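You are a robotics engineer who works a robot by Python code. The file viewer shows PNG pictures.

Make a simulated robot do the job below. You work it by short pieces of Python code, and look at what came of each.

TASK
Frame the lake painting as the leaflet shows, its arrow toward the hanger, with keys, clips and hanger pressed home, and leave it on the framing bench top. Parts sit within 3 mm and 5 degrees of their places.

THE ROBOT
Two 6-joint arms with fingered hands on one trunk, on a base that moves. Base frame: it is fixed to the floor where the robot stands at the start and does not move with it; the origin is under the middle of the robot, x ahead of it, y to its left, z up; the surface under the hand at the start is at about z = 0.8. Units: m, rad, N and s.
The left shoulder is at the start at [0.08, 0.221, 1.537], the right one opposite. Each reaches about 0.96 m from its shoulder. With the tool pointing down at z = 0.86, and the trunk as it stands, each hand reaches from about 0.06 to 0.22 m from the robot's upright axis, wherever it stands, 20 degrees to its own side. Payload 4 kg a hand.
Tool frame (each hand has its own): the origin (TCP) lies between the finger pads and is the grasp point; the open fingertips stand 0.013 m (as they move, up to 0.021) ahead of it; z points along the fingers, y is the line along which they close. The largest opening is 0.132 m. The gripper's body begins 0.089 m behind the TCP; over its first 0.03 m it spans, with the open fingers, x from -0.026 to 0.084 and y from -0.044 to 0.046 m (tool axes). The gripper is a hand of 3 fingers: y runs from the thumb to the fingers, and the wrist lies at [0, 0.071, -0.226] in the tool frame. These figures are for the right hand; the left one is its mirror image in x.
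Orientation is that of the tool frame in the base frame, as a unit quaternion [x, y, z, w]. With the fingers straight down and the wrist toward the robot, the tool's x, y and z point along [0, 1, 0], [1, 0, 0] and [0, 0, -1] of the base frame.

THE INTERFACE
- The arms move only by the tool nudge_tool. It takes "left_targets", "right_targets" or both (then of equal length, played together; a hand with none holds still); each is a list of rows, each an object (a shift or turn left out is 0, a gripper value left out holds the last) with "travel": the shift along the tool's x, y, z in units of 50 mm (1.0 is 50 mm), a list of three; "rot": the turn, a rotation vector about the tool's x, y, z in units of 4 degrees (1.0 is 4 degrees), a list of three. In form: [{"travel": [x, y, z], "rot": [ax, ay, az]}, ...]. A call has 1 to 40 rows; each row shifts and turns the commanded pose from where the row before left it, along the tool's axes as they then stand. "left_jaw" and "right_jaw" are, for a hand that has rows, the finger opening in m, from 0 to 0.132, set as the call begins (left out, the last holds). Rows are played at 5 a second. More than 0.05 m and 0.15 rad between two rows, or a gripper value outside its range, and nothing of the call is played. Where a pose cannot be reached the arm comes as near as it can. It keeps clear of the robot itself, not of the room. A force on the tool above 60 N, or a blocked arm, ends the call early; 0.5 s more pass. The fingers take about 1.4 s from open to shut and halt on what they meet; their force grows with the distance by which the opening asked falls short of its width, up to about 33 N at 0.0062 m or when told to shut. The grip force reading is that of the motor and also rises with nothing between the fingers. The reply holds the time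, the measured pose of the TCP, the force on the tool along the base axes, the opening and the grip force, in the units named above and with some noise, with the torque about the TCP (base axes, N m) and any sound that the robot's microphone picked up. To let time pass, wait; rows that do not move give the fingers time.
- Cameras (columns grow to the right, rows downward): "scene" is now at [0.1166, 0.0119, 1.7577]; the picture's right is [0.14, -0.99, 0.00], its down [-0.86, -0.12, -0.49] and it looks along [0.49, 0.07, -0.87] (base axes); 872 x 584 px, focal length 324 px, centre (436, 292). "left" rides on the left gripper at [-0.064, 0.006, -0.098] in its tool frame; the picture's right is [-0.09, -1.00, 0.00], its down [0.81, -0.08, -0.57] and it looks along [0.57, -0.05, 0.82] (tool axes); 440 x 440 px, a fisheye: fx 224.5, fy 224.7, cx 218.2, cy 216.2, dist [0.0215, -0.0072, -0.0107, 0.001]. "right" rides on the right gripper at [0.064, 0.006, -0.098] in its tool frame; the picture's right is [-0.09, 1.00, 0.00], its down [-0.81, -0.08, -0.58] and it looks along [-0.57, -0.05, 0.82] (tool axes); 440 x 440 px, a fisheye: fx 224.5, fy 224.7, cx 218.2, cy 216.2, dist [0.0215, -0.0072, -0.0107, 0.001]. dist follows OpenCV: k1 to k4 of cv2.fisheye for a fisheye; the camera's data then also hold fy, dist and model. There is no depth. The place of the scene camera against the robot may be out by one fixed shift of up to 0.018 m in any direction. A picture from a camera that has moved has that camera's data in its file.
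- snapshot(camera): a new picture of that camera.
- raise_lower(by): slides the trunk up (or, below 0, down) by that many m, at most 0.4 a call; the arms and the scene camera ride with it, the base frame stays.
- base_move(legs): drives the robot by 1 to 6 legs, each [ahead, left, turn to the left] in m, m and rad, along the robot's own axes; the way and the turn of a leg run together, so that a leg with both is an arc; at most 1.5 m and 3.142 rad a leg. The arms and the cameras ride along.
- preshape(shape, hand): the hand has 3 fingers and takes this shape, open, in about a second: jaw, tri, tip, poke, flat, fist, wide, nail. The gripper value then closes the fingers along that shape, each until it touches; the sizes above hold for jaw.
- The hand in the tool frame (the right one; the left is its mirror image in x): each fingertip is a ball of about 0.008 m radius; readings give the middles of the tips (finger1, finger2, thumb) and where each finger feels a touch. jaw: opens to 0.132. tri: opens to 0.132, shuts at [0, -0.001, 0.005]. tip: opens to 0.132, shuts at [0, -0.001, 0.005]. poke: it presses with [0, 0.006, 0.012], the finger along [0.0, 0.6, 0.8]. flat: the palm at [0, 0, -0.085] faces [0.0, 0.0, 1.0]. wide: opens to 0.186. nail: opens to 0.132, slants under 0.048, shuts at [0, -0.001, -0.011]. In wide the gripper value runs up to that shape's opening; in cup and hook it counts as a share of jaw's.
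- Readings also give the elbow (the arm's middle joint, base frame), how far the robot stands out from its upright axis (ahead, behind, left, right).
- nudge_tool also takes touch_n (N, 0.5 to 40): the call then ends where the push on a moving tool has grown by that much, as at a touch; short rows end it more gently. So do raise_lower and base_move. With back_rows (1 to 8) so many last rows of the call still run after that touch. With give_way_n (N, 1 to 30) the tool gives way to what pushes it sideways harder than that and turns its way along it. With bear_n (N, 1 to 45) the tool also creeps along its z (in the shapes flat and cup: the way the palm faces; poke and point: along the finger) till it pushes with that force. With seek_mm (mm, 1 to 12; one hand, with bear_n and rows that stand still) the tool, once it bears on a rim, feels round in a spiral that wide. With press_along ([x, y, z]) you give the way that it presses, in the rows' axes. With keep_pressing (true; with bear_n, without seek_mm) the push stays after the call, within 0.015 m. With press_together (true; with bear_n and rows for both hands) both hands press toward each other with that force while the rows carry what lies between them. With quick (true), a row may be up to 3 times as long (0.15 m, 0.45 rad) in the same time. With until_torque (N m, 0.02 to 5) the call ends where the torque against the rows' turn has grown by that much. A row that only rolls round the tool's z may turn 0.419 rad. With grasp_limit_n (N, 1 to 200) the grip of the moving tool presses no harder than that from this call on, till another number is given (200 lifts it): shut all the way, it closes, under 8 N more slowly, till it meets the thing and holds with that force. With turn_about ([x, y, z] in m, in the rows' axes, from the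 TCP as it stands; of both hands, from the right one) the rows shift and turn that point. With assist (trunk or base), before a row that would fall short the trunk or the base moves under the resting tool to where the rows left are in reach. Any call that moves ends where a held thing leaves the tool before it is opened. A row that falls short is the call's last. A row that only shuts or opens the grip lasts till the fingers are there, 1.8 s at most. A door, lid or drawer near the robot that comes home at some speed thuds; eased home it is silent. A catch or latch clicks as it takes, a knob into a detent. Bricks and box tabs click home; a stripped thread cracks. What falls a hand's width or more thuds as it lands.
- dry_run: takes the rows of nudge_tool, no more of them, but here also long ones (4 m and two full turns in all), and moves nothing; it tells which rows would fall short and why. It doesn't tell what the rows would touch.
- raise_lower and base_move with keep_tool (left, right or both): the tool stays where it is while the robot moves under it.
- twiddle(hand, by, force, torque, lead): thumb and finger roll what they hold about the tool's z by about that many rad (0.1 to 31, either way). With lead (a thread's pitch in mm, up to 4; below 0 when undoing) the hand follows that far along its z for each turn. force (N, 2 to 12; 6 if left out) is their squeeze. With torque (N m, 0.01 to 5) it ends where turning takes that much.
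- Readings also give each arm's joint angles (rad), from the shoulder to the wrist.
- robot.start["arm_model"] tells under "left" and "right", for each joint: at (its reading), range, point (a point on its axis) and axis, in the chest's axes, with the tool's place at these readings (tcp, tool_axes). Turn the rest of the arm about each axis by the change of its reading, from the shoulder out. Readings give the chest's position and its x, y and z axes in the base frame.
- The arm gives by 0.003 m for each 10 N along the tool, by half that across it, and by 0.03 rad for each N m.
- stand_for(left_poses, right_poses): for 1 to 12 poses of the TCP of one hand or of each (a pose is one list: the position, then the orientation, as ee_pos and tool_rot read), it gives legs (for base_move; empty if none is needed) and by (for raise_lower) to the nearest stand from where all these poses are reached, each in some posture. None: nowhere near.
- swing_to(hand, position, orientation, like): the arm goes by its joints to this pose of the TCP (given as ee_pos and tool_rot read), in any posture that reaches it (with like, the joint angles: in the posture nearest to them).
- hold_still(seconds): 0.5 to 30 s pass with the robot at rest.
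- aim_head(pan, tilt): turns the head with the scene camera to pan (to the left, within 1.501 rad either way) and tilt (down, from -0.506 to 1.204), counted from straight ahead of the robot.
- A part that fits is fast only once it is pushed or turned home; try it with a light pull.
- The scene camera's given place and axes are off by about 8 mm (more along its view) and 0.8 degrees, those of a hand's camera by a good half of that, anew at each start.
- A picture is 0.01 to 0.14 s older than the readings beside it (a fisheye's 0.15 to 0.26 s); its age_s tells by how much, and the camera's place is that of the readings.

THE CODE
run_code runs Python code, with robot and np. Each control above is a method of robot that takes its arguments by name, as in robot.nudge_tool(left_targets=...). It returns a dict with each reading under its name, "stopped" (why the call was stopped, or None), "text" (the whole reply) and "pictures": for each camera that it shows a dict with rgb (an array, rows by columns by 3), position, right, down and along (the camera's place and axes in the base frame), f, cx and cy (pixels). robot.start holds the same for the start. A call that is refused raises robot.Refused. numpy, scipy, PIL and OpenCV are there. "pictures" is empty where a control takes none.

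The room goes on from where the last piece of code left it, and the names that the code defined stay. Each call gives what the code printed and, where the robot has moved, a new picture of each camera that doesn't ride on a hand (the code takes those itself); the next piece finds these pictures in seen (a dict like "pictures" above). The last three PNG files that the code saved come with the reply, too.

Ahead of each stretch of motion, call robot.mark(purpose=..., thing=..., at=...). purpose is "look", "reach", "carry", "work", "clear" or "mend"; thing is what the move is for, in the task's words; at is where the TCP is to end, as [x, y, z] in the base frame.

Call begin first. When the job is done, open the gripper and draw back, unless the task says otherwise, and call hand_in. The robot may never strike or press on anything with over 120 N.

Request:
begin()

```text
The code runs in /workdir/runs/start0.
time: 0.0
left_ee_pos: [0.729, 0.2212, 1.0414]
left_tool_rot: [0.685, 0.685, 0.175, 0.175]
left_wrist_force: [-0.6, 0.0, 1.0]
left_torque: [0.0, 0.02, -0.01]
left_width: 0.1321
left_finger_force: 0.0
left_shape: jaw
left_fingertips: [[-0.0116, 0.0736, 0.0044], [0.0127, 0.0737, 0.0042], [-0.0005, -0.0748, 0.0038]]
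left_joint angles: [0.0, 0.639, 0.0, 1.1, 0.0, -1.932, 0.0]
left_elbow: [0.3331, 0.2221, 1.2574]
right_ee_pos: [0.6586, -0.0431, 1.0418]
right_tool_rot: [0.707, 0.707, -0.001, -0.001]
right_wrist_force: [0.3, -0.1, -0.3]
right_torque: [0.02, -0.02, 0.0]
right_width: 0.1321
right_finger_force: 0.1
right_shape: jaw
right_fingertips: [[0.0121, 0.074, 0.0052], [-0.0117, 0.0736, 0.006], [0.0004, -0.075, 0.004]]
right_joint angles: [-0.269, 1.051, 0.0, 0.293, 0.19, -2.016, 0.291]
right_elbow: [0.4125, -0.1277, 1.3811]
trunk travel left (down, up): [-0.789, 0.051]
robot x, y, heading: [0.0026, -0.0018, 0.003]
stands out: [0.807, 0.29, 0.293, 0.308]
chest position: [0.0063, 0.0012, 1.5367]
chest axes: [[1.0, 0.0, -0.0039], [0.0, 1.0, -0.0005], [0.0039, 0.0005, 1.0]]
head pan, tilt: [0.138, 1.052]
at 0 s; pictures: scene
```

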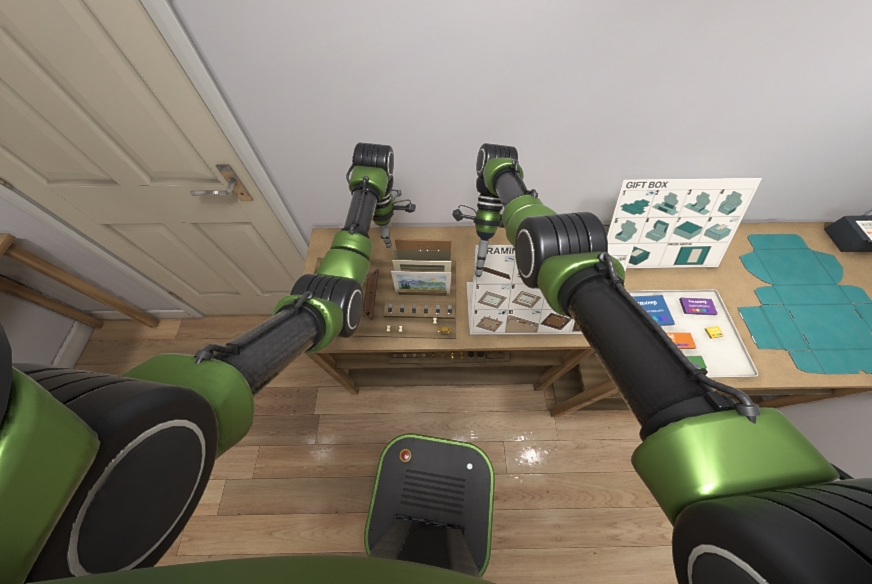

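```python
from PIL import Image
import cv2, json
print(robot.start.keys())
for k,v in robot.start.items():
    if k not in('pictures','text'): print(k, v)
def save(p,name,scale=1,box=None):
    im=Image.fromarray(p['rgb'])
    if box: im=im.crop(box)
    if scale!=1: im=im.resize((int(im.width*scale),int(im.height*scale)),Image.LANCZOS)
    im.save(name)
P={}
for c in ['scene','left','right']:
    r=robot.snapshot(camera=c)
    P[c]=r['pictures'][c]
    print(c,{k:v for k,v in P[c].items() if k!='rgb'})
save(P['scene'],'s.png',4,(300,200,620,380))
save(P['left'],'l.png',2.5)
save(P['right'],'r.png',2.5)
```

```text
dict_keys(['stopped', 'text', 'time', 'left_ee_pos', 'left_tool_rot', 'left_wrist_force', 'left_torque', 'left_width', 'left_finger_force', 'left_shape', 'left_fingertips', 'left_joint angles', 'left_elbow', 'right_ee_pos', 'right_tool_rot', 'right_wrist_force', 'right_torque', 'right_width', 'right_finger_force', 'right_shape', 'right_fingertips', 'right_joint angles', 'right_elbow', 'trunk travel left (down, up)', 'robot x, y, heading', 'stands out', 'chest position', 'chest axes', 'head pan, tilt', 'pictures', 'arm_model'])
stopped None
time 0.0
left_ee_pos [0.729, 0.2212, 1.0414]
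left_tool_rot [0.685, 0.685, 0.175, 0.175]
left_wrist_force [-0.6, 0.0, 1.0]
left_torque [0.0, 0.02, -0.01]
left_width 0.1321
left_finger_force 0.0
left_shape jaw
left_fingertips [[-0.0116, 0.0736, 0.0044], [0.0127, 0.0737, 0.0042], [-0.0005, -0.0748, 0.0038]]
left_joint angles [0.0, 0.639, 0.0, 1.1, 0.0, -1.932, 0.0]
left_elbow [0.3331, 0.2221, 1.2574]
right_ee_pos [0.6586, -0.0431, 1.0418]
right_tool_rot [0.707, 0.707, -0.001, -0.001]
right_wrist_force [0.3, -0.1, -0.3]
right_torque [0.02, -0.02, 0.0]
right_width 0.1321
right_finger_force 0.1
right_shape jaw
right_fingertips [[0.0121, 0.074, 0.0052], [-0.0117, 0.0736, 0.006], [0.0004, -0.075, 0.004]]
right_joint angles [-0.269, 1.051, 0.0, 0.293, 0.19, -2.016, 0.291]
right_elbow [0.4125, -0.1277, 1.3811]
trunk travel left (down, up) [-0.789, 0.051]
robot x, y, heading [0.0026, -0.0018, 0.003]
stands out [0.807, 0.29, 0.293, 0.308]
chest position [0.0063, 0.0012, 1.5367]
chest axes [[1.0, 0.0, -0.0039], [0.0, 1.0, -0.0005], [0.0039, 0.0005, 1.0]]
head pan, tilt [0.138, 1.052]
arm_model {'left': {'at': [0.0, 0.63862, 0.0, 1.09903, -0.00017, -1.93278, -0.00017], 'range': [[-1.8675, 1.8675], [-1.15192, 2.16421], [0.0, 0.0], [0.03491, 2.56563], [-2.86234, 2.86234], [-2.00713, 2.00713], [-3.00197, 3.00197]], 'point': [[0.0735, 0.22, 0.1042], [0.0739, 0.22, 0.0006], [0.1414, 0.2201, -0.0895], [0.329, 0.2202, -0.2769], [0.4433, 0.2202, -0.2957], [0.6725, 0.2201, -0.2562], [0.6592, 0.2202, -0.3249]], 'axis': [[-0.0039, -0.0005, 1.0], [0.0, -1.0, -0.0005], [0.0, 0.0, 0.0], [0.0, -1.0, -0.0005], [-0.9854, 0.0001, -0.17], [0.0, -1.0, -0.0007], [0.19, -0.0007, 0.9818]], 'slides': [False, False, False, False, False, False, False], 'tcp': [0.7202, 0.2203, -0.4878], 'tool_axes': [[0.0002, 1.0, 0.0006], [0.8742, -0.0005, 0.4855], [0.4855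, 0.0004, -0.8742]]}, 'right': {'at': [-0.26896, 1.05104, 0.0, 0.29304, 0.18954, -2.01498, 0.29077], 'range': [[-1.8675, 1.8675], [-1.15192, 2.16421], [0.0, 0.0], [0.03491, 2.56563], [-2.86234, 2.86234], [-2.00713, 2.00713], [-3.00197, 3.00197]], 'point': [[0.0735, -0.2217, 0.1039], [0.0739, -0.2216, 0.0003], [0.1683, -0.1957, -0.0552], [0.4065, -0.1301, -0.1516], [0.5013, -0.104, -0.2128], [0.72, -0.0437, -0.2642], [0.6753, -0.0437, -0.3181]], 'axis': [[0.0039, 0.0005, -1.0], [0.2657, -0.9641, 0.0005], [0.0, 0.0, 0.0], [0.2657, -0.9641, 0.0005], [0.9403, 0.259, -0.221], [0.2208, -0.958, -0.1832], [-0.638, 0.0002, -0.77]], 'slides': [False, False, False, False, False, False, False], 'tcp': [0.6507, -0.0437, -0.4902], 'tool_axes': [[-0.0001, 1.0, 0.0003], [1.0, 0.0001, 0.0062], [0.0062, 0.0003, -1.0]]}}
scene {'position': array([0.1166, 0.0119, 1.7577]), 'right': array([ 0.137 , -0.9906,  0.    ]), 'down': array([-0.8627, -0.1194, -0.4914]), 'along': array([ 0.4868,  0.0674, -0.8709]), 'f': 323.5, 'cx': 436.0, 'cy': 292.0, 'age_s': 0.094}
left {'position': array([0.6869, 0.1586, 1.1325]), 'right': array([-0.8731, -0.0924, -0.4786]), 'down': array([-0.3423,  0.8154,  0.4668]), 'along': array([ 0.3472,  0.5714, -0.7436]), 'f': 224.5, 'cx': 218.2, 'cy': 216.2, 'fy': 224.7, 'dist': array([ 0.0215, -0.0072, -0.0107,  0.001 ]), 'model': 'fisheye', 'age_s': 0.2}
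right {'position': array([0.6642, 0.0201, 1.1369]), 'right': array([ 0.9956, -0.0934, -0.0022]), 'down': array([-0.0751, -0.814 ,  0.576 ]), 'along': array([-0.0556, -0.5733, -0.8174]), 'f': 224.5, 'cx': 218.2, 'cy': 216.2, 'fy': 224.7, 'dist': array([ 0.0215, -0.0072, -0.0107,  0.001 ]), 'model': 'fisheye', 'age_s': 0.17}
at 0 s; pictures: s.png, l.png, r.png
```

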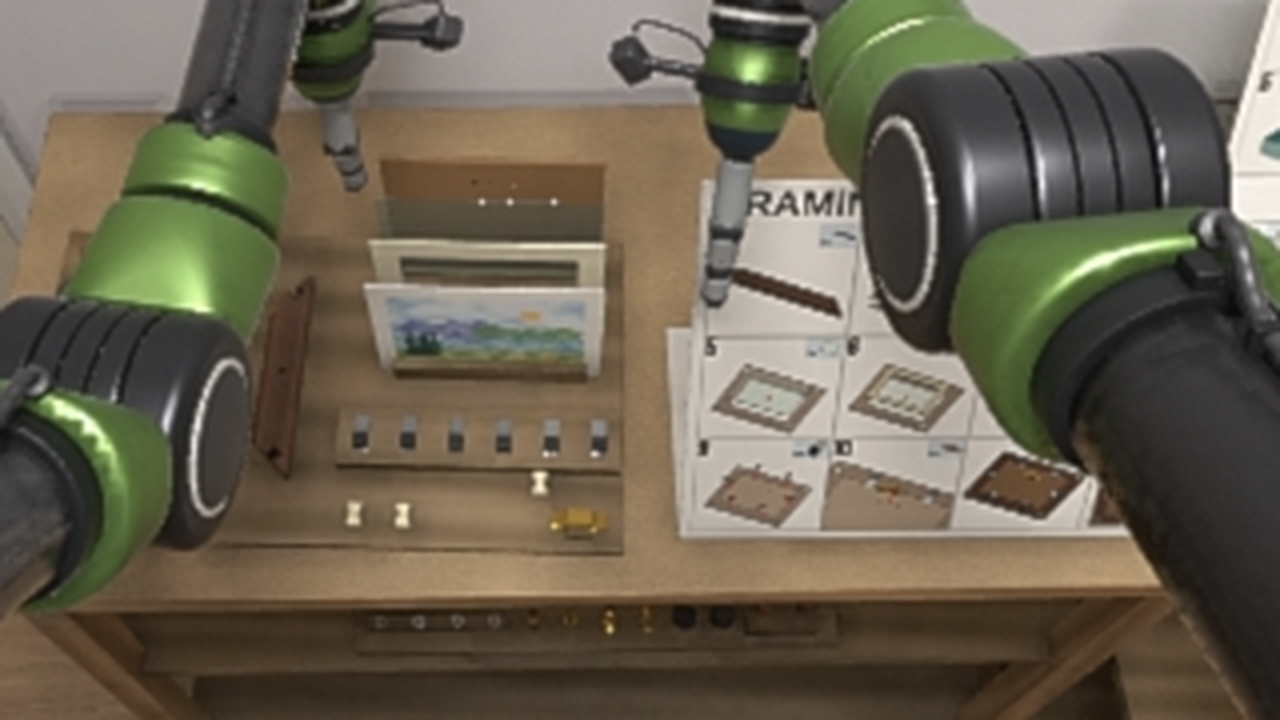

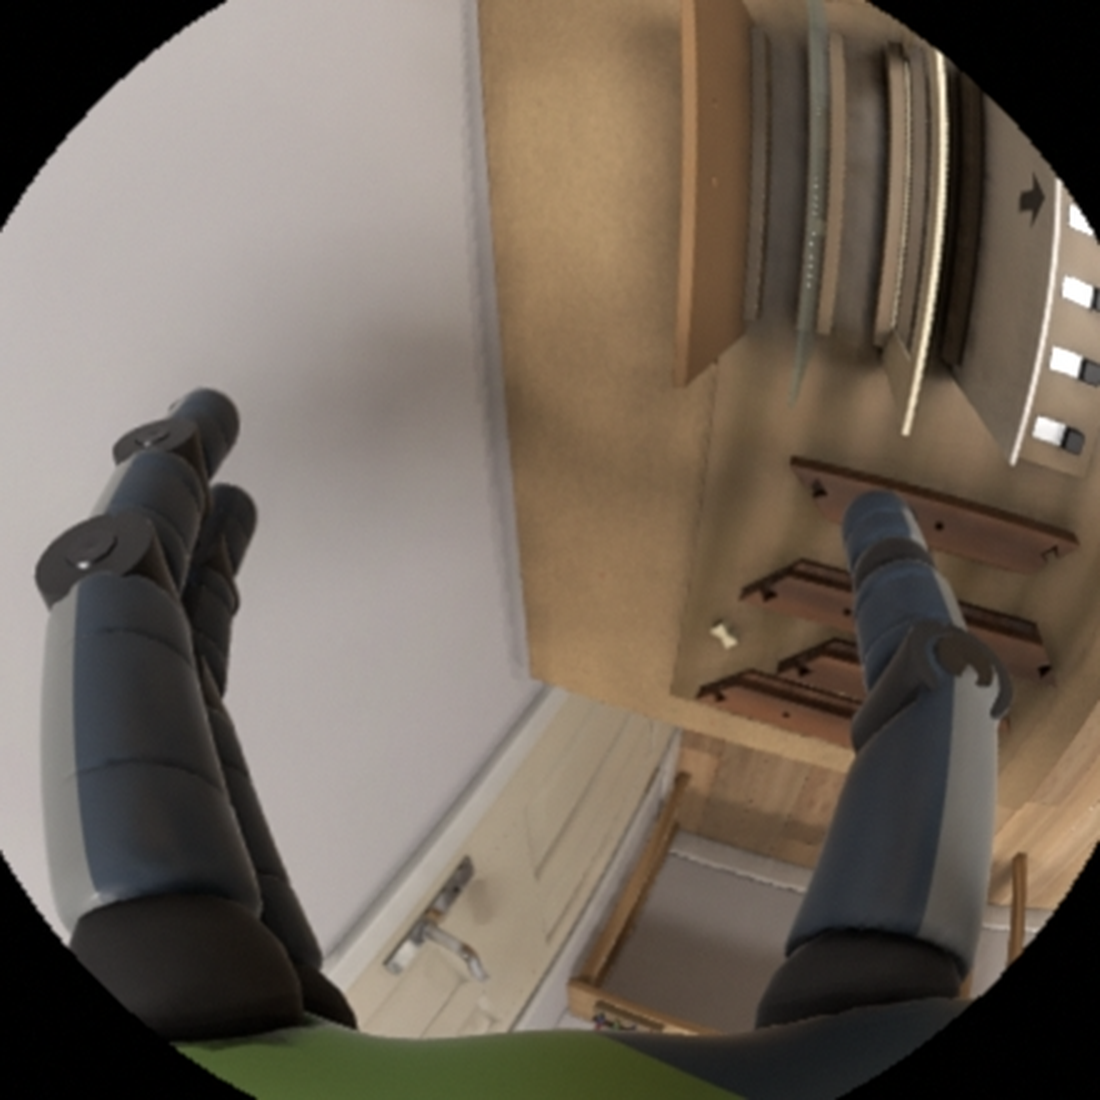

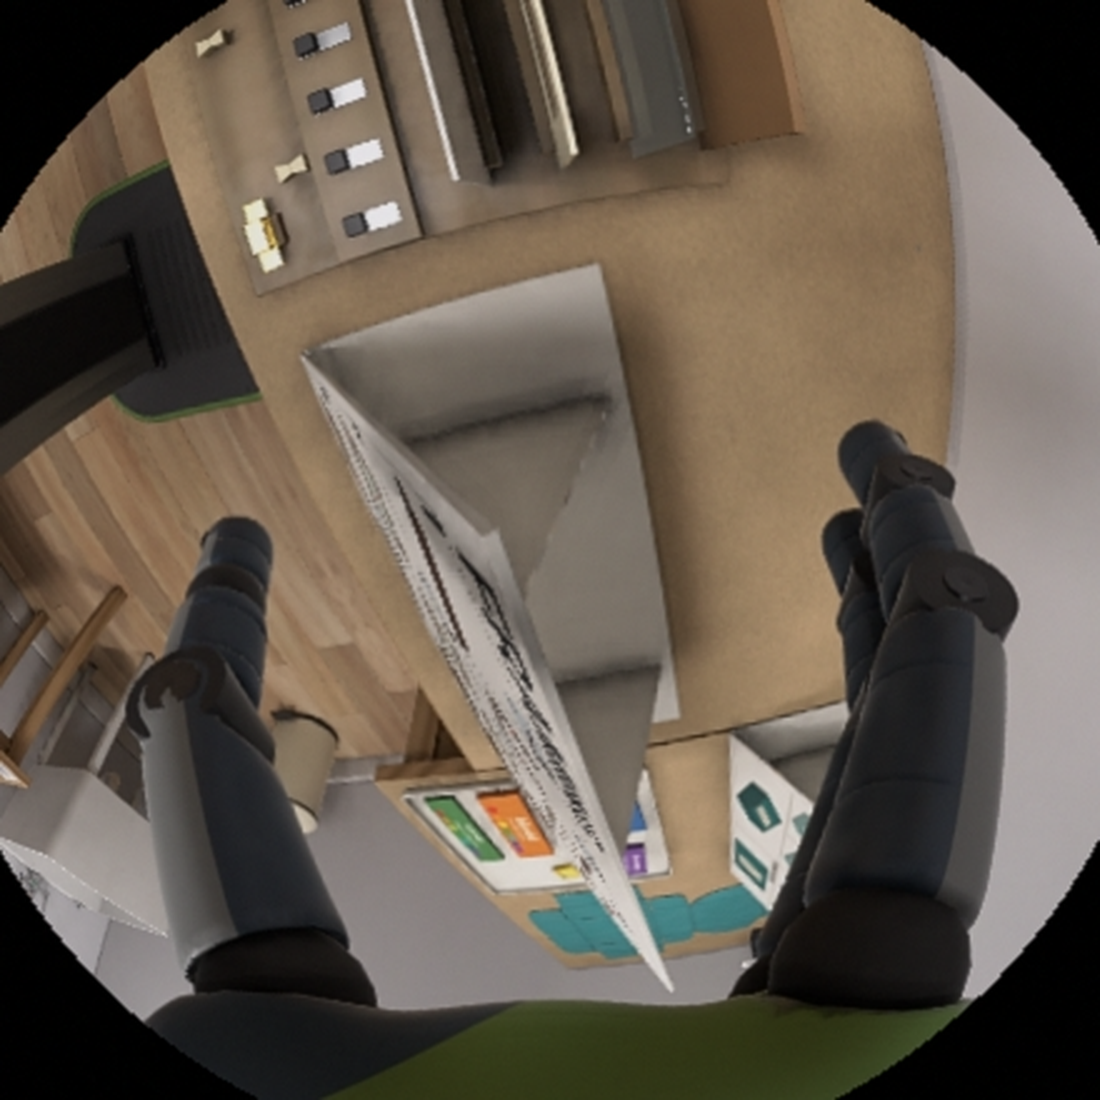

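```python
from scipy.spatial.transform import Rotation as Rot
def ray(p,u,v):
    if p.get('model')=='fisheye':
        K=np.array([[p['f'],0,p['cx']],[0,p['fy'],p['cy']],[0,0,1]])
        x=(u-p['cx'])/p['f']; y=(v-p['cy'])/p['fy']
        td=np.hypot(x,y); th=td; k=p['dist']
        for _ in range(20):
            f=th*(1+k[0]*th**2+k[1]*th**4+k[2]*th**6+k[3]*th**8)-td
            df=1+3*k[0]*th**2+5*k[1]*th**4+7*k[2]*th**6+9*k[3]*th**8
            th-=f/df
        s=np.sin(th)/td if td>1e-9 else 1
        d=np.array([x*s,y*s,np.cos(th)])
    else:
        d=np.array([(u-p['cx'])/p['f'],(v-p['cy'])/p['f'],1.]); d/=np.linalg.norm(d)
    return d[0]*p['right']+d[1]*p['down']+d[2]*p['along']
def proj(p,X):
    X=np.asarray(X,float); D=X-p['position']
    x=D@p['right']; y=D@p['down']; z=D@p['along']
    if p.get('model')=='fisheye':
        r=np.hypot(x,y); th=np.arctan2(r,z); k=p['dist']
        td=th*(1+k[0]*th**2+k[1]*th**4+k[2]*th**6+k[3]*th**8)
        s=td/np.maximum(r,1e-12)
        return np.stack([p['cx']+p['f']*x*s,p['cy']+p['fy']*y*s],-1)
    return np.stack([p['cx']+p['f']*x/z,p['cy']+p['f']*y/z],-1)
def onz(p,u,v,z):
    d=ray(p,u,v); t=(z-p['position'][2])/d[2]; return p['position']+t*d
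def tri(obs):
    A=np.zeros((3,3)); b=np.zeros(3)
    for p,u,v in obs:
        d=ray(p,u,v); M=np.eye(3)-np.outer(d,d); A+=M; b+=M@p['position']
    X=np.linalg.solve(A,b)
    return X,[np.round(proj(p,X)-[u,v],1) for p,u,v in obs]
def ortho(p,x0,x1,y0,y1,z,res=0.0005,name=None,grid=0.02):
    # top view: up = +x, left = +y
    xs=np.arange(x1,x0,-res); ys=np.arange(y1,y0,-res)
    X,Y=np.meshgrid(xs,ys,indexing='ij')
    uv=proj(p,np.stack([X,Y,np.full_like(X,z)],-1)).astype(np.float32)
    im=cv2.remap(p['rgb'],uv[...,0],uv[...,1],cv2.INTER_CUBIC)
    im=np.ascontiguousarray(im)
    if grid:
        for gx in np.arange(np.ceil(x0/grid)*grid,x1,grid):
            r=int(round((x1-gx)/res)); cv2.line(im,(0,r),(8,r),(0,255,255),1); cv2.putText(im,'%.3f'%gx,(10,r+4),0,0.4,(0,255,255),1)
            for gy in np.arange(np.ceil(y0/grid)*grid,y1,grid):
                c=int(round((y1-gy)/res)); cv2.circle(im,(c,r),1,(0,255,255),-1)
        for gy in np.arange(np.ceil(y0/grid)*grid,y1,grid):
            c=int(round((y1-gy)/res)); cv2.line(im,(c,0),(c,8),(0,255,255),1); cv2.putText(im,'%.3f'%gy,(c-18,20),0,0.35,(0,255,255),1)
    if name: Image.fromarray(im).save(name)
    return im
np.set_printoptions(precision=4,suppress=True,linewidth=150)
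S=P['scene'];L=P['left'];R=P['right']
def sc(u,v): return (300+u/4-0.375,200+v/4-0.375)
def h(u,v): return (u/2.5-0.3,v/2.5-0.3)
print('key',tri([(S,*sc(540,483)),(R,*h(290,168))]))
print('key2',tri([(S,*sc(402,514)),(R,*h(211,43))]))
print('tray corner',tri([(S,*sc(623,551)),(R,*h(258,295))]))
print('bench far left',tri([(S,*sc(49,114)),(L,*h(530,678))]))
print('leaflet TL',tri([(S,*sc(703,180)),(R,*h(497,532))]))
print('leaflet BL',tri([(S,*sc(688,533)),(R,*h(303,352))]))
print('painting top left',tri([(S,*sc(364,286)),(L,*h(1014,464))]))
print('painting top right',tri([(S,*sc(604,289)),(R,*h(456,180))]))
print('back top left',tri([(S,*sc(380,160)),(L,*h(682,385))]))
print('back top right',tri([(S,*sc(605,165)),(R,*h(800,133))]))
ortho(S,0.3,0.95,-0.45,0.55,0.8,0.001,'o.png',0.05)
ortho(L,0.4,0.9,0.0,0.55,0.8,0.0006,'ol.png',0.05)
ortho(R,0.4,0.9,-0.45,0.25,0.8,0.0007,'or.png',0.05)
```

```text
key (array([0.5311, 0.0669, 0.8332]), [array([2.1, 0.5]), array([-0.7, -4.7])])
key2 (array([0.4901, 0.1674, 0.828 ]), [array([2.6, 1.3]), array([ 0.2, -5.4])])
tray corner (array([ 0.4894, -0.0022,  0.8225]), [array([1.8, 0. ]), array([-1. , -3.4])])
bench far left (array([0.8507, 0.5859, 0.8035]), [array([0.7, 2.5]), array([-3.6,  1.3])])
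leaflet TL (array([ 0.6536, -0.019 ,  1.0772]), [array([ 0.2, -0.2]), array([-1.3, -1.7])])
leaflet BL (array([ 0.5104, -0.0466,  0.8236]), [array([ 0.5, -0.1]), array([-0.4, -1. ])])
painting top left (array([0.6149, 0.2083, 0.9569]), [array([2.5, 0.6]), array([-3. ,  9.2])])
painting top right (array([0.6374, 0.0343, 0.9569]), [array([2.1, 0.3]), array([-1. , -7.8])])
back top left (array([0.7264, 0.219 , 0.9622]), [array([2.2, 0.8]), array([-3. ,  8.3])])
back top right (array([0.7415, 0.0459, 0.9675]), [array([2. , 0.7]), array([ 1.6, -7.9])])
at 0 s; pictures: o.png, ol.png, or.png
```

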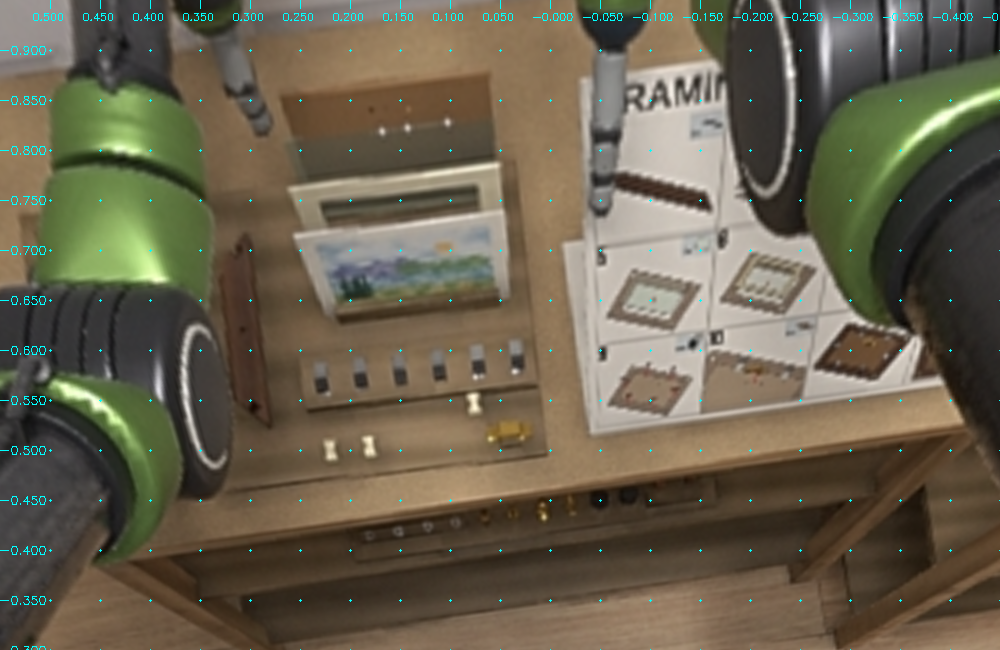

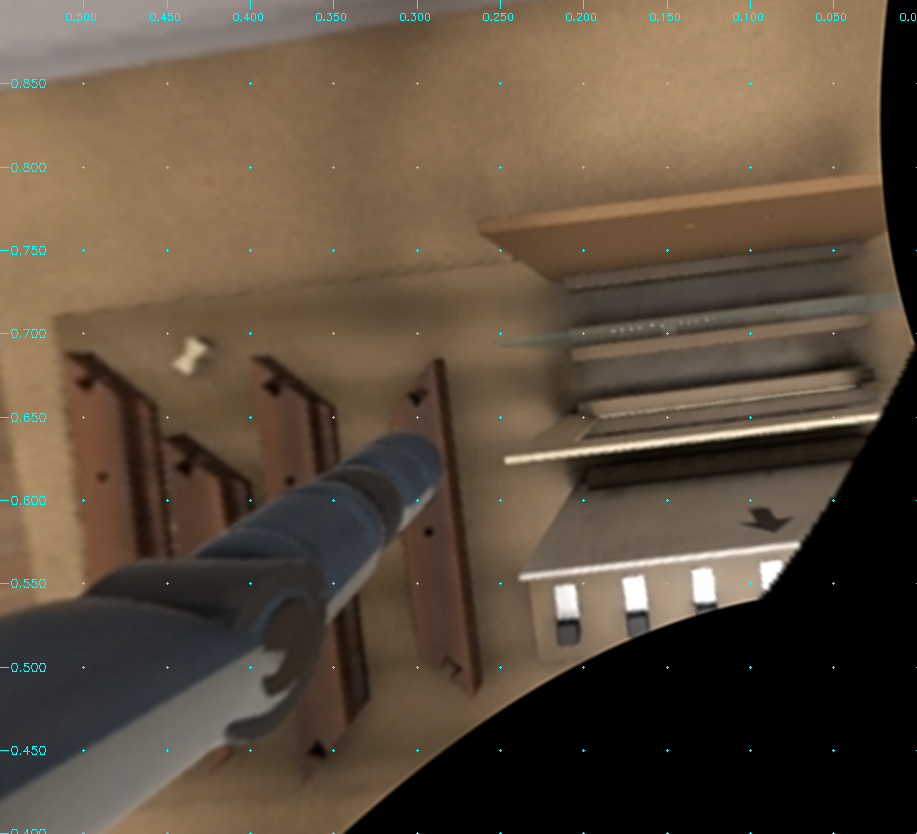

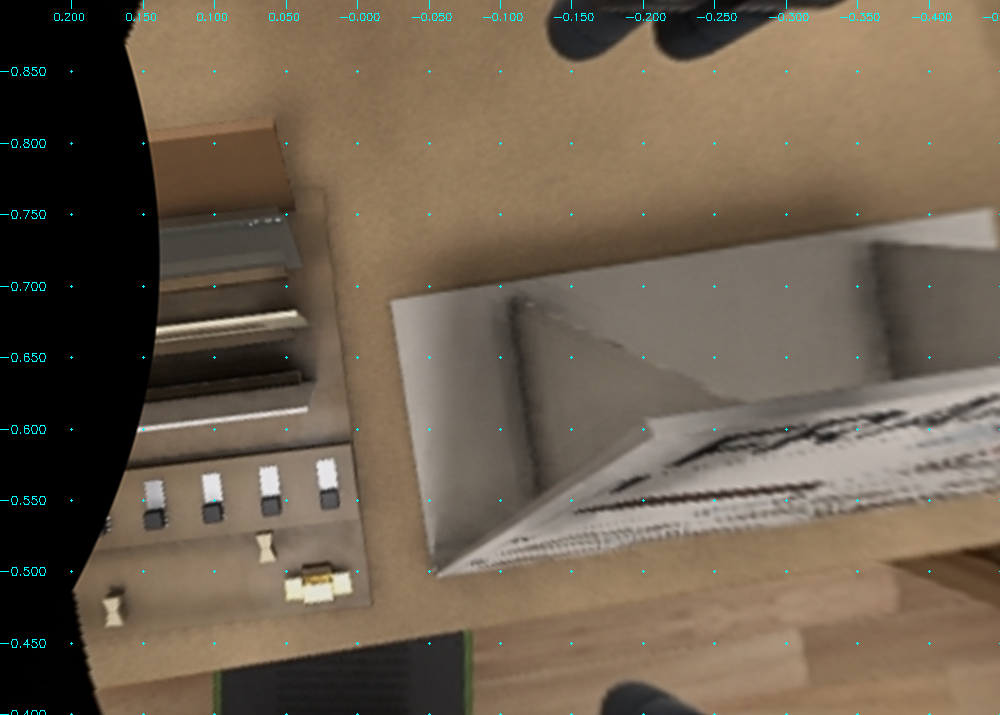

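```python
from scipy.optimize import least_squares
AM=robot.start['arm_model']
JI=[0,1,3,4,5,6]
def fk_chest(hand,q,allpts=False):
    m=AM[hand]; Rm=np.eye(3); t=np.zeros(3); pts=[]
    for i in range(7):
        a=np.array(m['axis'][i]); p=np.array(m['point'][i])
        pts.append(Rm@p+t)
        if np.linalg.norm(a)<0.5: continue
        Ri=Rot.from_rotvec(a/np.linalg.norm(a)*(q[i]-m['at'][i])).as_matrix()
        t=t+Rm@(p-Ri@p); Rm=Rm@Ri
    pos=Rm@np.array(m['tcp'])+t; Rt=Rm@np.array(m['tool_axes']).T
    return (pos,Rt,pts) if allpts else (pos,Rt)
st=robot.start
def chest(s=None):
    s=s or st
    return np.array(s['chest position']),np.array(s['chest axes']).T
def fk(hand,q,ch=None):
    c,C=ch or chest(); p,Rt=fk_chest(hand,q); return c+C@p,C@Rt
def ik(hand,pos,Rt,q0,ch=None,margin=0.0):
    c,C=ch or chest(); p=C.T@(np.array(pos)-c); Rr=C.T@Rt
    rg=np.array(AM[hand]['range'])[JI]; lo=rg[:,0]+margin; hi=rg[:,1]-margin
    def f(x):
        q=np.zeros(7); q[JI]=x; a,b=fk_chest(hand,q)
        return np.r_[a-p,0.2*Rot.from_matrix(Rr.T@b).as_rotvec()]
    r=least_squares(f,np.clip(np.array(q0)[JI],lo+1e-4,hi-1e-4),bounds=(lo,hi),max_nfev=60)
    q=np.zeros(7); q[JI]=r.x
    return q,np.linalg.norm(r.fun)
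def Rdown(yaw_deg=0,tilt_x=0,tilt_y=0):
    R0=np.array([[0,1,0],[1,0,0],[0,0,-1.]]).T
    return Rot.from_euler('z',yaw_deg,degrees=True).as_matrix()@R0@Rot.from_euler('xy',[tilt_x,tilt_y],degrees=True).as_matrix()
for hnd in('left','right'):
    p,Rt=fk(hnd,st[hnd+'_joint angles']); print(p,st[hnd+'_ee_pos'],Rot.from_matrix(Rt).as_quat())
for uv in [(430,436),(378,460),(492,462)]:
    print('base front',onz(S,*uv,0.15),onz(S,*uv,0.25))
for uv in [(308,351),(590,346)]: print('bench front',onz(S,*uv,0.8))
for uv in [(312,228),(620,225)]: print('bench back',onz(S,*uv,0.8))
import time
t0=time.time()
c0,C0=chest()
for dz in (0,-0.1,-0.2,-0.3):
    print('trunk',dz)
    for x in (0.3,0.4,0.5,0.6,0.7):
        row=''
        for yaw in range(-180,181,30):
            q=np.array([0,0.3,0,0.6,0,-1.6,0]); 
            for yy in np.linspace(0,yaw,abs(yaw)//60+2):
                q,e=ik('left',[x,0.25,0.82],Rdown(yy),q,(c0+[0,0,dz],C0))
            row+=' %4d%s'%(yaw,'+' if e<1e-3 else '-')
        print(x,row)
print(time.time()-t0)
```

```text
[0.7252 0.2212 1.0466] [0.729, 0.2212, 1.0414] [0.6847 0.6846 0.1767 0.1767]
[ 0.6548 -0.0427  1.044 ] [0.6586, -0.0431, 1.0418] [0.7071 0.7071 0.0003 0.0005]
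base front [0.2645 0.06   0.15  ] [0.2553 0.057  0.25  ]
base front [0.1369 0.2732 0.15  ] [0.1356 0.2569 0.25  ]
base front [ 0.198  -0.2256  0.15  ] [ 0.1929 -0.2109  0.25  ]
bench front [0.391  0.4482 0.8   ]
bench front [ 0.5267 -0.4143  0.8   ]
bench back [0.8654 0.5946 0.8   ]
bench back [ 1.0423 -0.575   0.8   ]
trunk 0
0.3  -180- -150+ -120+  -90+  -60+  -30+    0-   30+   60+   90+  120+  150+  180+
0.4  -180- -150+ -120+  -90+  -60+  -30+    0-   30+   60+   90+  120+  150+  180+
0.5  -180- -150+ -120+  -90+  -60+  -30+    0+   30+   60+   90+  120+  150+  180+
0.6  -180- -150- -120-  -90-  -60-  -30-    0-   30-   60-   90+  120-  150-  180-
0.7  -180- -150- -120-  -90-  -60-  -30-    0-   30-   60-   90-  120-  150-  180-
trunk -0.1
0.3  -180- -150+ -120+  -90+  -60+  -30-    0-   30-   60-   90+  120+  150+  180+
0.4  -180- -150+ -120+  -90+  -60+  -30-    0-   30-   60-   90+  120+  150+  180+
0.5  -180- -150+ -120+  -90+  -60+  -30-    0-   30-   60-   90+  120+  150+  180-
0.6  -180- -150+ -120+  -90+  -60+  -30+    0+   30+   60+   90+  120+  150+  180-
0.7  -180- -150- -120-  -90-  -60-  -30-    0-   30-   60-   90-  120-  150-  180-
trunk -0.2
0.3  -180- -150+ -120+  -90+  -60-  -30-    0-   30-   60-   90-  120+  150+  180+
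0.4  -180- -150+ -120+  -90+  -60-  -30-    0-   30-   60-   90-  120+  150+  180-
0.5  -180- -150+ -120+  -90+  -60-  -30-    0-   30-   60-   90+  120+  150+  180-
0.6  -180- -150- -120-  -90-  -60-  -30-    0-   30-   60-   90-  120-  150-  180-
0.7  -180- -150- -120-  -90-  -60+  -30-    0-   30-   60-   90-  120-  150-  180-
trunk -0.3
0.3  -180- -150- -120-  -90-  -60-  -30-    0-   30-   60-   90-  120-  150-  180-
0.4  -180- -150- -120-  -90-  -60-  -30-    0-   30-   60-   90-  120-  150-  180-
0.5  -180- -150+ -120+  -90-  -60-  -30-    0-   30-   60-   90-  120+  150+  180-
0.6  -180- -150- -120-  -90-  -60-  -30-    0-   30-   60-   90-  120-  150-  180-
0.7  -180- -150- -120-  -90-  -60-  -30-    0-   30-   60-   90-  120-  150-  180-
13.360032081604004
at 0 s; pictures: none, as the robot has not moved
```

```python
from scipy.spatial.transform import Slerp
def pose(hand,s=None):
    s=s or st
    return np.array(s[hand+'_ee_pos']),Rot.from_quat(s[hand+'_tool_rot']).as_matrix()
def upd(r,quiet=False):
    global st
    st={**st,**{k:v for k,v in r.items() if k not in('pictures',)}}
    if not quiet:
        print('t',r.get('time'),'stopped',r.get('stopped'))
        known=('time','left_','right_','trunk travel','robot x','stands out','chest','head pan')
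        for ln in r['text'].split('\n'):
            if not ln.startswith(known) or 'touch' in ln or 'feel' in ln: print('  |',ln)
    return r
def show(hand):
    p,Rt=pose(hand)
    R0=Rdown(0); M=Rt@R0.T
    yaw=np.degrees(np.arctan2(Rt[1,1],Rt[0,1]))
    print(hand,'pos',p,'yaw %.2f'%yaw,'z',Rt[:,2],'F',st[hand+'_wrist_force'],'T',st[hand+'_torque'],'w',st[hand+'_width'],'g',st[hand+'_finger_force'],'q',st[hand+'_joint angles'])
def dense(p0,R0,wps,step=0.04,astep=0.13,rnd=0.03):
    # polyline with rounded corners, sampled evenly; wps = [(pos,R),...]
    Ps=[np.array(p0,float)]+[np.array(w[0],float) for w in wps]; Rs=[R0]+[w[1] for w in wps]
    cost=[max(np.linalg.norm(Ps[i+1]-Ps[i])/step,np.linalg.norm(Rot.from_matrix(Rs[i].T@Rs[i+1]).as_rotvec())/astep,1e-6) for i in range(len(wps))]
    T=np.r_[0,np.cumsum(cost)]
    sl=Slerp(T,Rot.from_matrix(np.array(Rs)))
    def at(t):
        t=min(max(t,0),T[-1]); i=min(np.searchsorted(T,t,side='right')-1,len(wps)-1)
        a=(t-T[i])/cost[i]; p=Ps[i]*(1-a)+Ps[i+1]*a
        for k in range(1,len(wps)):
            v0=(Ps[k]-Ps[k-1])/cost[k-1]; v1=(Ps[k+1]-Ps[k])/cost[k]
            w=min(rnd/step,cost[k-1]/2,cost[k]/2)
            if w>0 and abs(t-T[k])<w:
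                u=(t-T[k]+w)/(2*w); p=(1-u)**2*(Ps[k]-v0*w)+2*u*(1-u)*Ps[k]+u*u*(Ps[k]+v1*w)
        return p,sl(t).as_matrix()
    return at,T[-1]
def torows(p0,R0,poses):
    rows=[]
    for p,Rt in poses:
        rows.append({'travel':[float(x) for x in R0.T@(p-p0)/0.05],'rot':[float(x) for x in Rot.from_matrix(R0.T@Rt).as_rotvec()/np.radians(4)]})
        p0,R0=p,Rt
    return rows
def plan(hand,wps,n=None,start=None,**kw):
    p0,R0=start or pose(hand)
    at,T=dense(p0,R0,wps,**kw)
    n=n or max(1,int(np.ceil(T-1e-6)))
    poses=[at(T*(i+1)/n) for i in range(n)]
    return torows(p0,R0,poses),poses
def check(hand,poses,ch=None,q=None,verbose=False):
    q=np.array(st[hand+'_joint angles']) if q is None else q; worst=0; rg=np.array(AM[hand]['range'])[JI]; mm=9
    for p,Rt in poses:
        qn,e=ik(hand,p,Rt,q,ch); worst=max(worst,e); m=np.min(np.minimum(qn[JI]-rg[:,0],rg[:,1]-qn[JI])); mm=min(mm,m)
        if verbose: print(p,qn[JI].round(2),'e %.4f'%e)
        q=qn
    return round(worst,4),round(mm,3),q
CAM={'right':dict(p=np.array([0.064,0.006,-0.098])),'left':dict(p=np.array([-0.064,0.006,-0.098]))}
for hnd,pp in(('left',L),('right',R)):
    p,Rt=pose(hnd); CAM[hnd]['R']=Rt.T@np.array([pp['right'],pp['down'],pp['along']]).T
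    print(hnd,Rt.T@(pp['position']-p),CAM[hnd]['R'].T)
def tool_for_cam(hand,cpos,along,right):
    a=np.array(along,float);a/=np.linalg.norm(a); r=np.array(right,float); r-=a*(r@a); r/=np.linalg.norm(r)
    Rc=np.array([r,np.cross(a,r),a]).T
    Rt=Rc@CAM[hand]['R'].T; Rt=Rot.from_matrix(Rt).as_matrix()
    return np.array(cpos)-Rt@CAM[hand]['p'],Rt
lr=np.array([0.132,-0.991,0]); lu=np.array([0.486,0.065,0.871]); ln_=np.cross(lr,lu); print(ln_)
LC=np.array([0.61,-0.245,0.939])
v1=tool_for_cam('right',LC-0.07*lr-0.02*lu+0.2*ln_,-ln_+0.15*lr,lu)
print(v1)
p0,R0=pose('right')
wps=[(p0+[-0.02,0,0.09],Rdown(0,20)),(np.array([0.53,-0.12,1.12]),Rot.from_matrix([Rdown(0,20),v1[1]]).mean().as_matrix()),v1]
print(Rdown(0,20)[:,2])
rows,poses=plan('right',wps)
print(check('right',poses,verbose=True))
print(robot.dry_run(right_targets=rows)['text'])
```

```text
left [-0.0626  0.0068 -0.1001] [[-0.0924 -0.9957  0.0012]
 [ 0.8154 -0.0765 -0.5738]
 [ 0.5714 -0.052   0.819 ]]
right [ 0.0632  0.0053 -0.0951] [[-0.0934  0.9956 -0.0006]
 [-0.814  -0.0767 -0.5758]
 [-0.5733 -0.0533  0.8176]]
[-0.8632 -0.115   0.4902]
(array([ 0.5207, -0.2   ,  0.9625]), array([[-0.5484,  0.4374,  0.7127],
       [ 0.8248,  0.143 ,  0.547 ],
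       [ 0.1373,  0.8878, -0.4392]]))
[-0.342   0.     -0.9397]
[ 0.6514 -0.0431  1.0741] [-0.26  1.2   0.05  0.21 -2.01  0.27] e 0.0113
[ 0.6442 -0.0431  1.1065] [-0.26  1.23  0.03  0.25 -2.01  0.31] e 0.0400
[ 0.6337 -0.0471  1.1279] [-0.25  1.24  0.03  0.28 -2.01  0.33] e 0.0649
[ 0.617  -0.0584  1.1294] [-0.25  1.23  0.03  0.23 -2.01  0.25] e 0.0632
[ 0.5992 -0.071   1.1275] [-0.23  1.22  0.03  0.19 -2.01  0.16] e 0.0725
[ 0.5814 -0.0836  1.1256] [-0.21  1.21  0.03  0.16 -2.01  0.06] e 0.0902
[ 0.5636 -0.0962  1.1237] [-0.19  1.2   0.03  0.14 -2.01 -0.05] e 0.1122
[ 0.5458 -0.1088  1.1217] [-0.15  1.18  0.03  0.12 -2.01 -0.17] e 0.1360
[ 0.5322 -0.1215  1.1137] [-0.1   1.16  0.03  0.11 -2.01 -0.3 ] e 0.1551
[ 0.5283 -0.1345  1.0914] [-0.05  1.14  0.03  0.12 -2.01 -0.44] e 0.1639
[ 0.5268 -0.1476  1.0656] [ 0.03  1.08  0.03  0.16 -1.91 -0.62] e 0.1716
[ 0.5253 -0.1607  1.0398] [ 0.14  1.01  0.03  0.24 -1.75 -0.88] e 0.1750
[ 0.5238 -0.1738  1.014 ] [ 0.27  0.91  0.03  0.4  -1.56 -1.19] e 0.1714
[ 0.5222 -0.1869  0.9883] [ 0.39  0.79  0.03  0.62 -1.36 -1.53] e 0.1590
[ 0.5207 -0.2     0.9625] [ 0.47  0.68  0.03  0.85 -1.2  -1.83] e 0.1385
(np.float64(0.175), np.float64(0.0), array([ 0.4672,  0.6786,  0.    ,  0.0349,  0.8472, -1.1952, -1.8272]))
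right hand would fall short: row 1, 2, 3, 4, 5, 6, 7, 8, 9, 10, 11, 12, 13, 14, 15 (row 1: joint 5 at its end (1 is at the shoulder); short by 0.021 m and 0.087 rad; another posture of the arm reaches the last pose; with assist the robot looks for a place from which the rows are in reach)
right fingertips at the last pose, as now bent (base frame): [[0.546, -0.178, 1.029], [0.559, -0.198, 1.026], [0.487, -0.21, 0.895]]
at 0 s; pictures: scene
```

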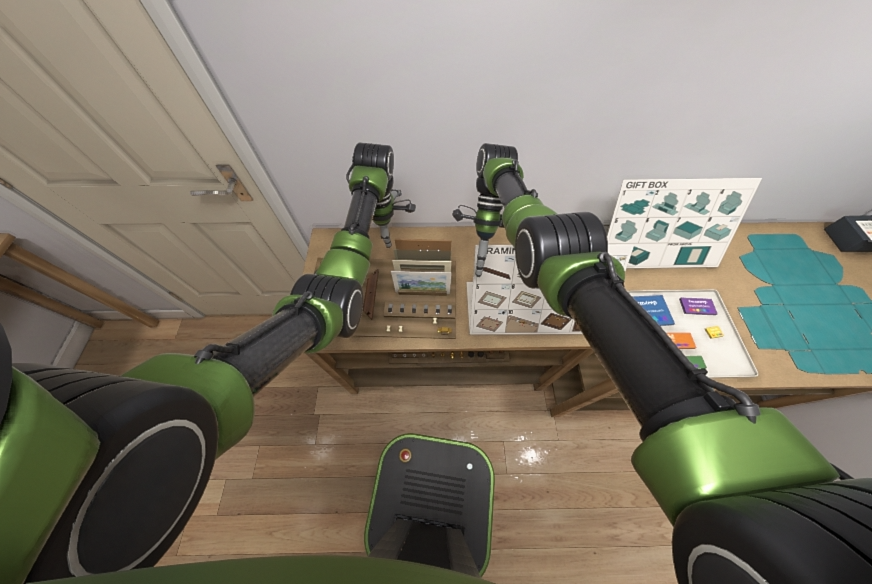

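```python
p0,R0=pose('right')
Ra=Rdown(0,-28)
wps=[(p0+[-0.005,0,0.10],Ra),(np.array([0.52,-0.12,1.11]),Rot.from_matrix([Ra,v1[1]]).mean(weights=[0.3,0.7]).as_matrix()),v1]
rows,poses=plan('right',wps)
print(check('right',poses,verbose=True))
for p,Rt in poses:
    out=[]
    for tp in ([0,0.074,0.013],[0,-0.075,0.013],[0.064,0,-0.098],[0,0,-0.09]):
        X=p+Rt@tp; out.append((round((X-LC)@ln_,3),round((X-LC)@lu,3),round((X-LC)@lr,3)))
    print(np.array(out).ravel())
print(robot.dry_run(right_targets=rows)['text'])
```

```text
[ 0.6573 -0.0431  1.0672] [-0.28  1.08  0.3   0.17 -2.01  0.3 ] e 0.0218
[ 0.6561 -0.0431  1.0927] [-0.29  1.11  0.31  0.14 -2.01  0.33] e 0.0463
[ 0.6548 -0.0431  1.1181] [-0.31  1.13  0.33  0.11 -2.01  0.35] e 0.0701
[ 0.6472 -0.0469  1.1361] [-0.33  0.44  1.59  0.07 -2.01  0.37] e 0.0508
[ 0.6232 -0.0606  1.1346] [-0.3   0.32  1.77  0.08 -2.01  0.25] e 0.0416
[ 0.5949 -0.0769  1.1278] [-0.25  0.2   1.91  0.1  -2.01  0.13] e 0.0286
[ 0.5665 -0.0932  1.1211] [-0.2   0.1   2.03  0.13 -2.01  0.01] e 0.0140
[ 0.5383 -0.1096  1.1141] [-0.12  0.01  2.12  0.18 -2.   -0.13] e 0.0000
[ 0.5217 -0.1267  1.0963] [-0.04 -0.09  2.14  0.23 -1.87 -0.28] e 0.0000
[ 0.5202 -0.1449  1.064 ] [ 0.04 -0.14  2.07  0.26 -1.74 -0.42] e 0.0000
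[ 0.5204 -0.1633  1.0301] [ 0.13 -0.16  1.98  0.3  -1.62 -0.56] e 0.0000
[ 0.5206 -0.1816  0.9963] [ 0.21 -0.17  1.86  0.35 -1.51 -0.72] e 0.0000
[ 0.5207 -0.2     0.9625] [ 0.29 -0.15  1.73  0.4  -1.42 -0.88] e 0.0000
(np.float64(0.0701), np.float64(0.0), array([ 0.2903, -0.1489,  0.    ,  1.7253,  0.4049, -1.4152, -0.879 ]))
[-0.068  0.181 -0.184  0.051  0.093 -0.203  0.049  0.231 -0.259  0.052  0.22  -0.195]
[-0.05   0.211 -0.184  0.057  0.109 -0.203  0.072  0.245 -0.261  0.074  0.235 -0.197]
[-0.03   0.24  -0.184  0.063  0.125 -0.203  0.094  0.257 -0.262  0.095  0.248 -0.198]
[-0.008  0.258 -0.182  0.07   0.133 -0.199  0.117  0.259 -0.26   0.117  0.251 -0.197]
[ 0.018  0.248 -0.176  0.086  0.116 -0.186  0.149  0.238 -0.244  0.143  0.23  -0.18 ]
[ 0.046  0.232 -0.168  0.103  0.094 -0.171  0.181  0.208 -0.224  0.169  0.202 -0.161]
[ 0.075  0.214 -0.16   0.119  0.072 -0.157  0.212  0.178 -0.203  0.194  0.174 -0.141]
[ 0.105  0.196 -0.15   0.135  0.05  -0.143  0.241  0.147 -0.182  0.217  0.145 -0.122]
[ 0.118  0.173 -0.138  0.137  0.026 -0.128  0.252  0.114 -0.159  0.224  0.115 -0.101]
[ 0.109  0.144 -0.121  0.122 -0.004 -0.11   0.241  0.08  -0.137  0.211  0.081 -0.08 ]
[ 0.097  0.114 -0.103  0.104 -0.034 -0.092  0.227  0.045 -0.115  0.196  0.047 -0.059]
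[ 0.086  0.084 -0.086  0.086 -0.065 -0.074  0.214  0.009 -0.092  0.18   0.014 -0.037]
[ 0.075  0.054 -0.068  0.069 -0.095 -0.056  0.199 -0.026 -0.069  0.164 -0.02  -0.016]
right hand would fall short: row 1, 2, 3, 4, 5, 6, 7, 8, 9, 10, 11, 12, 13 (row 1: joint 5 at its end (1 is at the shoulder); short by 0.025 m and 0.122 rad; another posture of the arm reaches the last pose; with assist the robot looks for a place from which the rows are in reach)
right fingertips at the last pose, as now bent (base frame): [[0.546, -0.178, 1.029], [0.559, -0.197, 1.026], [0.487, -0.209, 0.895]]
at 0 s; pictures: scene
```

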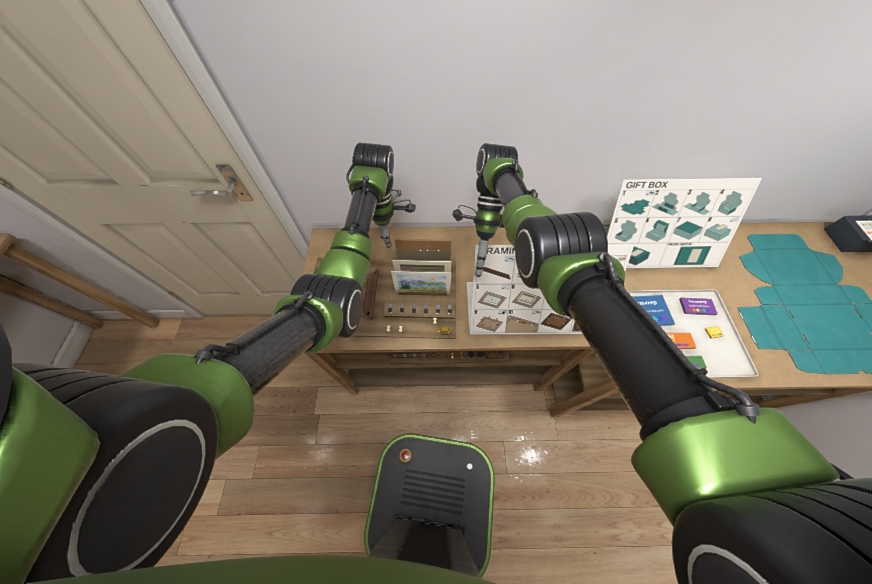

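```python
p0,R0=pose('right')
q=np.array(st['right_joint angles'])
for d in ([0,0,0.02],[0,0,0.04],[0,0,0.07],[0,0,0.10],[-0.02,0,0.12],[-0.06,-0.01,0.12],[-0.1,-0.04,0.1]):
    for t in range(0,80,2):
        qn,e=ik('right',p0+d,Rdown(0,-t),q)
        if e<1e-3: break
    q=qn; Rt=Rdown(0,-t); p=p0+d
    out=[]
    for tp in ([0,0.074,0.013],[0,-0.075,0.013]):
        X=p+Rt@tp; out.append((round((X-LC)@ln_,3),round((X-LC)@lu,3),round((X-LC)@lr,3)))
    print(d,t,q[JI].round(2),np.array(out).ravel())
```

```text
[0, 0, 0.02] 0 [-0.27  1.2   0.03  0.18 -1.91  0.27] [-0.075  0.168 -0.184  0.053  0.096 -0.204]
[0, 0, 0.04] 78 [-0.65  0.83  0.03 -1.31 -0.92  1.88] [ 0.015  0.235 -0.19  -0.03   0.093 -0.194]
[0, 0, 0.07] 78 [-0.66  0.89  0.03 -1.21 -1.02  1.8 ] [ 0.029  0.262 -0.19  -0.015  0.12  -0.194]
[0, 0, 0.1] 78 [-0.67  0.95  0.03 -1.11 -1.12  1.71] [ 0.044  0.288 -0.19  -0.001  0.146 -0.194]
[-0.02, 0, 0.12] 78 [-0.71  0.98  0.03 -1.07 -1.22  1.72] [ 0.071  0.295 -0.193  0.027  0.153 -0.197]
[-0.06, -0.01, 0.12] 78 [-0.76  0.91  0.03 -1.17 -1.29  1.88] [ 0.107  0.275 -0.188  0.062  0.133 -0.192]
[-0.1, -0.04, 0.1] 78 [-0.76  0.75  0.03 -1.43 -1.27  2.16] [ 0.135  0.237 -0.164  0.09   0.095 -0.168]
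at 0 s; pictures: none, as the robot has not moved
```

```python
from scipy.interpolate import CubicSpline, PchipInterpolator
def handpts(hand,w=0.132):
    s=1 if hand=='right' else -1
    pts=[]
    for z in (0.005,-0.03,-0.06,-0.085):
        yy=(w/2+0.008) if z>-0.04 else max(0.05,w/2)
        pts+=[[0.012,yy,z],[-0.012,yy,z],[0,-yy,z]]
    for z in (-0.09,-0.13,-0.18):
        pts+=[[x,y,z] for x in(-0.026,0.026) for y in(-0.044,0.046)]
    pts+=[[s*0.084,y,-0.10] for y in(-0.02,0.03)]+[[0,0.071,-0.226]]
    return np.array(pts)
def jpath(hand,qs,step=0.04,astep=0.13):
    q0=np.array(st[hand+'_joint angles']); Q=[q0]+[np.array(x if len(x)==7 else np.insert(np.array(x,float),2,0)) for x in qs]
    pm,Rm=pose(hand); pf,Rf=fk(hand,q0); dp=pm-pf; dR=Rf.T@Rm
    T=np.r_[0,np.cumsum([np.linalg.norm(Q[i+1]-Q[i])**0.7 for i in range(len(qs))])]
    cs=PchipInterpolator(T,np.array(Q)); ts=np.linspace(0,T[-1],400)
    F=[fk(hand,cs(t)) for t in ts]
    c=np.r_[0,np.cumsum([max(np.linalg.norm(F[i+1][0]-F[i][0])/step,np.linalg.norm(Rot.from_matrix(F[i][1].T@F[i+1][1]).as_rotvec())/astep) for i in range(399)])]
    n=int(np.ceil(c[-1])); poses=[]
    for k in range(1,n+1):
        t=np.interp(c[-1]*k/n,c,ts); p,Rt=fk(hand,cs(t)); poses.append((p+dp,Rt@dR))
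    return torows(pm,Rm,poses),poses
def dleaf(X):
    a=(X-LC)@lr; b=(X-LC)@lu; c=(X-LC)@ln_
    return np.sqrt(np.maximum(np.abs(a)-0.21,0)**2+np.maximum(np.abs(b)-0.15,0)**2+c**2)
qf=[0.29,-0.15,1.73,0.4,-1.42,-0.88]
rows,poses=jpath('right',[[-0.40,0.98,0.42,0.15,-1.98,0.32],[-0.42,0.25,1.45,0.15,-1.98,0.2],[-0.2,-0.15,1.85,0.25,-1.8,-0.3],qf])
for p,Rt in poses:
    X=p+handpts('right')@Rt.T
    print(p,Rt[:,2],'leaf %.3f'%dleaf(X).min(),'minz %.3f'%X[:,2].min(),'maxy %.3f'%X[:,1].max())
print(robot.dry_run(right_targets=rows)['text'])
```

```text
[ 0.6535 -0.0039  1.0376] [ 0.0477 -0.0194 -0.9987] leaf 0.051 minz 1.029 maxy 0.084
[0.648  0.0281 1.0237] [ 0.1256 -0.0076 -0.9921] leaf 0.066 minz 1.010 maxy 0.116
[0.6295 0.0289 0.9911] [ 0.2284  0.055  -0.9721] leaf 0.037 minz 0.969 maxy 0.111
[0.5967 0.0199 0.9708] [ 0.2966  0.1075 -0.949 ] leaf 0.038 minz 0.943 maxy 0.096
[0.5605 0.0079 0.9595] [ 0.3366  0.1489 -0.9298] leaf 0.036 minz 0.928 maxy 0.080
[ 0.5239 -0.0048  0.9504] [ 0.3521  0.1844 -0.9177] leaf 0.034 minz 0.917 maxy 0.064
[ 0.4891 -0.0221  0.9422] [ 0.362   0.2517 -0.8976] leaf 0.039 minz 0.907 maxy 0.039
[ 0.4574 -0.0415  0.9404] [ 0.3802  0.3541 -0.8545] leaf 0.064 minz 0.901 maxy 0.006
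[ 0.4433 -0.0557  0.9468] [ 0.4089  0.4521 -0.7928] leaf 0.085 minz 0.902 maxy -0.021
[ 0.4582 -0.068   0.9577] [ 0.4551  0.5293 -0.7161] leaf 0.085 minz 0.906 maxy -0.037
[ 0.4833 -0.0922  0.9685] [ 0.5242  0.5743 -0.6289] leaf 0.080 minz 0.911 maxy -0.063
[ 0.5043 -0.1255  0.9736] [ 0.5946  0.585  -0.5516] leaf 0.076 minz 0.911 maxy -0.099
[ 0.5178 -0.1627  0.9709] [ 0.6564  0.5728 -0.491 ] leaf 0.074 minz 0.905 maxy -0.138
[ 0.5236 -0.2006  0.9607] [ 0.7084  0.5465 -0.4467] leaf 0.073 minz 0.893 maxy -0.177
every row is in reach
right fingertips at the last pose, as now bent (base frame): [[0.549, -0.178, 1.027], [0.563, -0.197, 1.023], [0.49, -0.211, 0.893]]
at 0 s; pictures: scene
```

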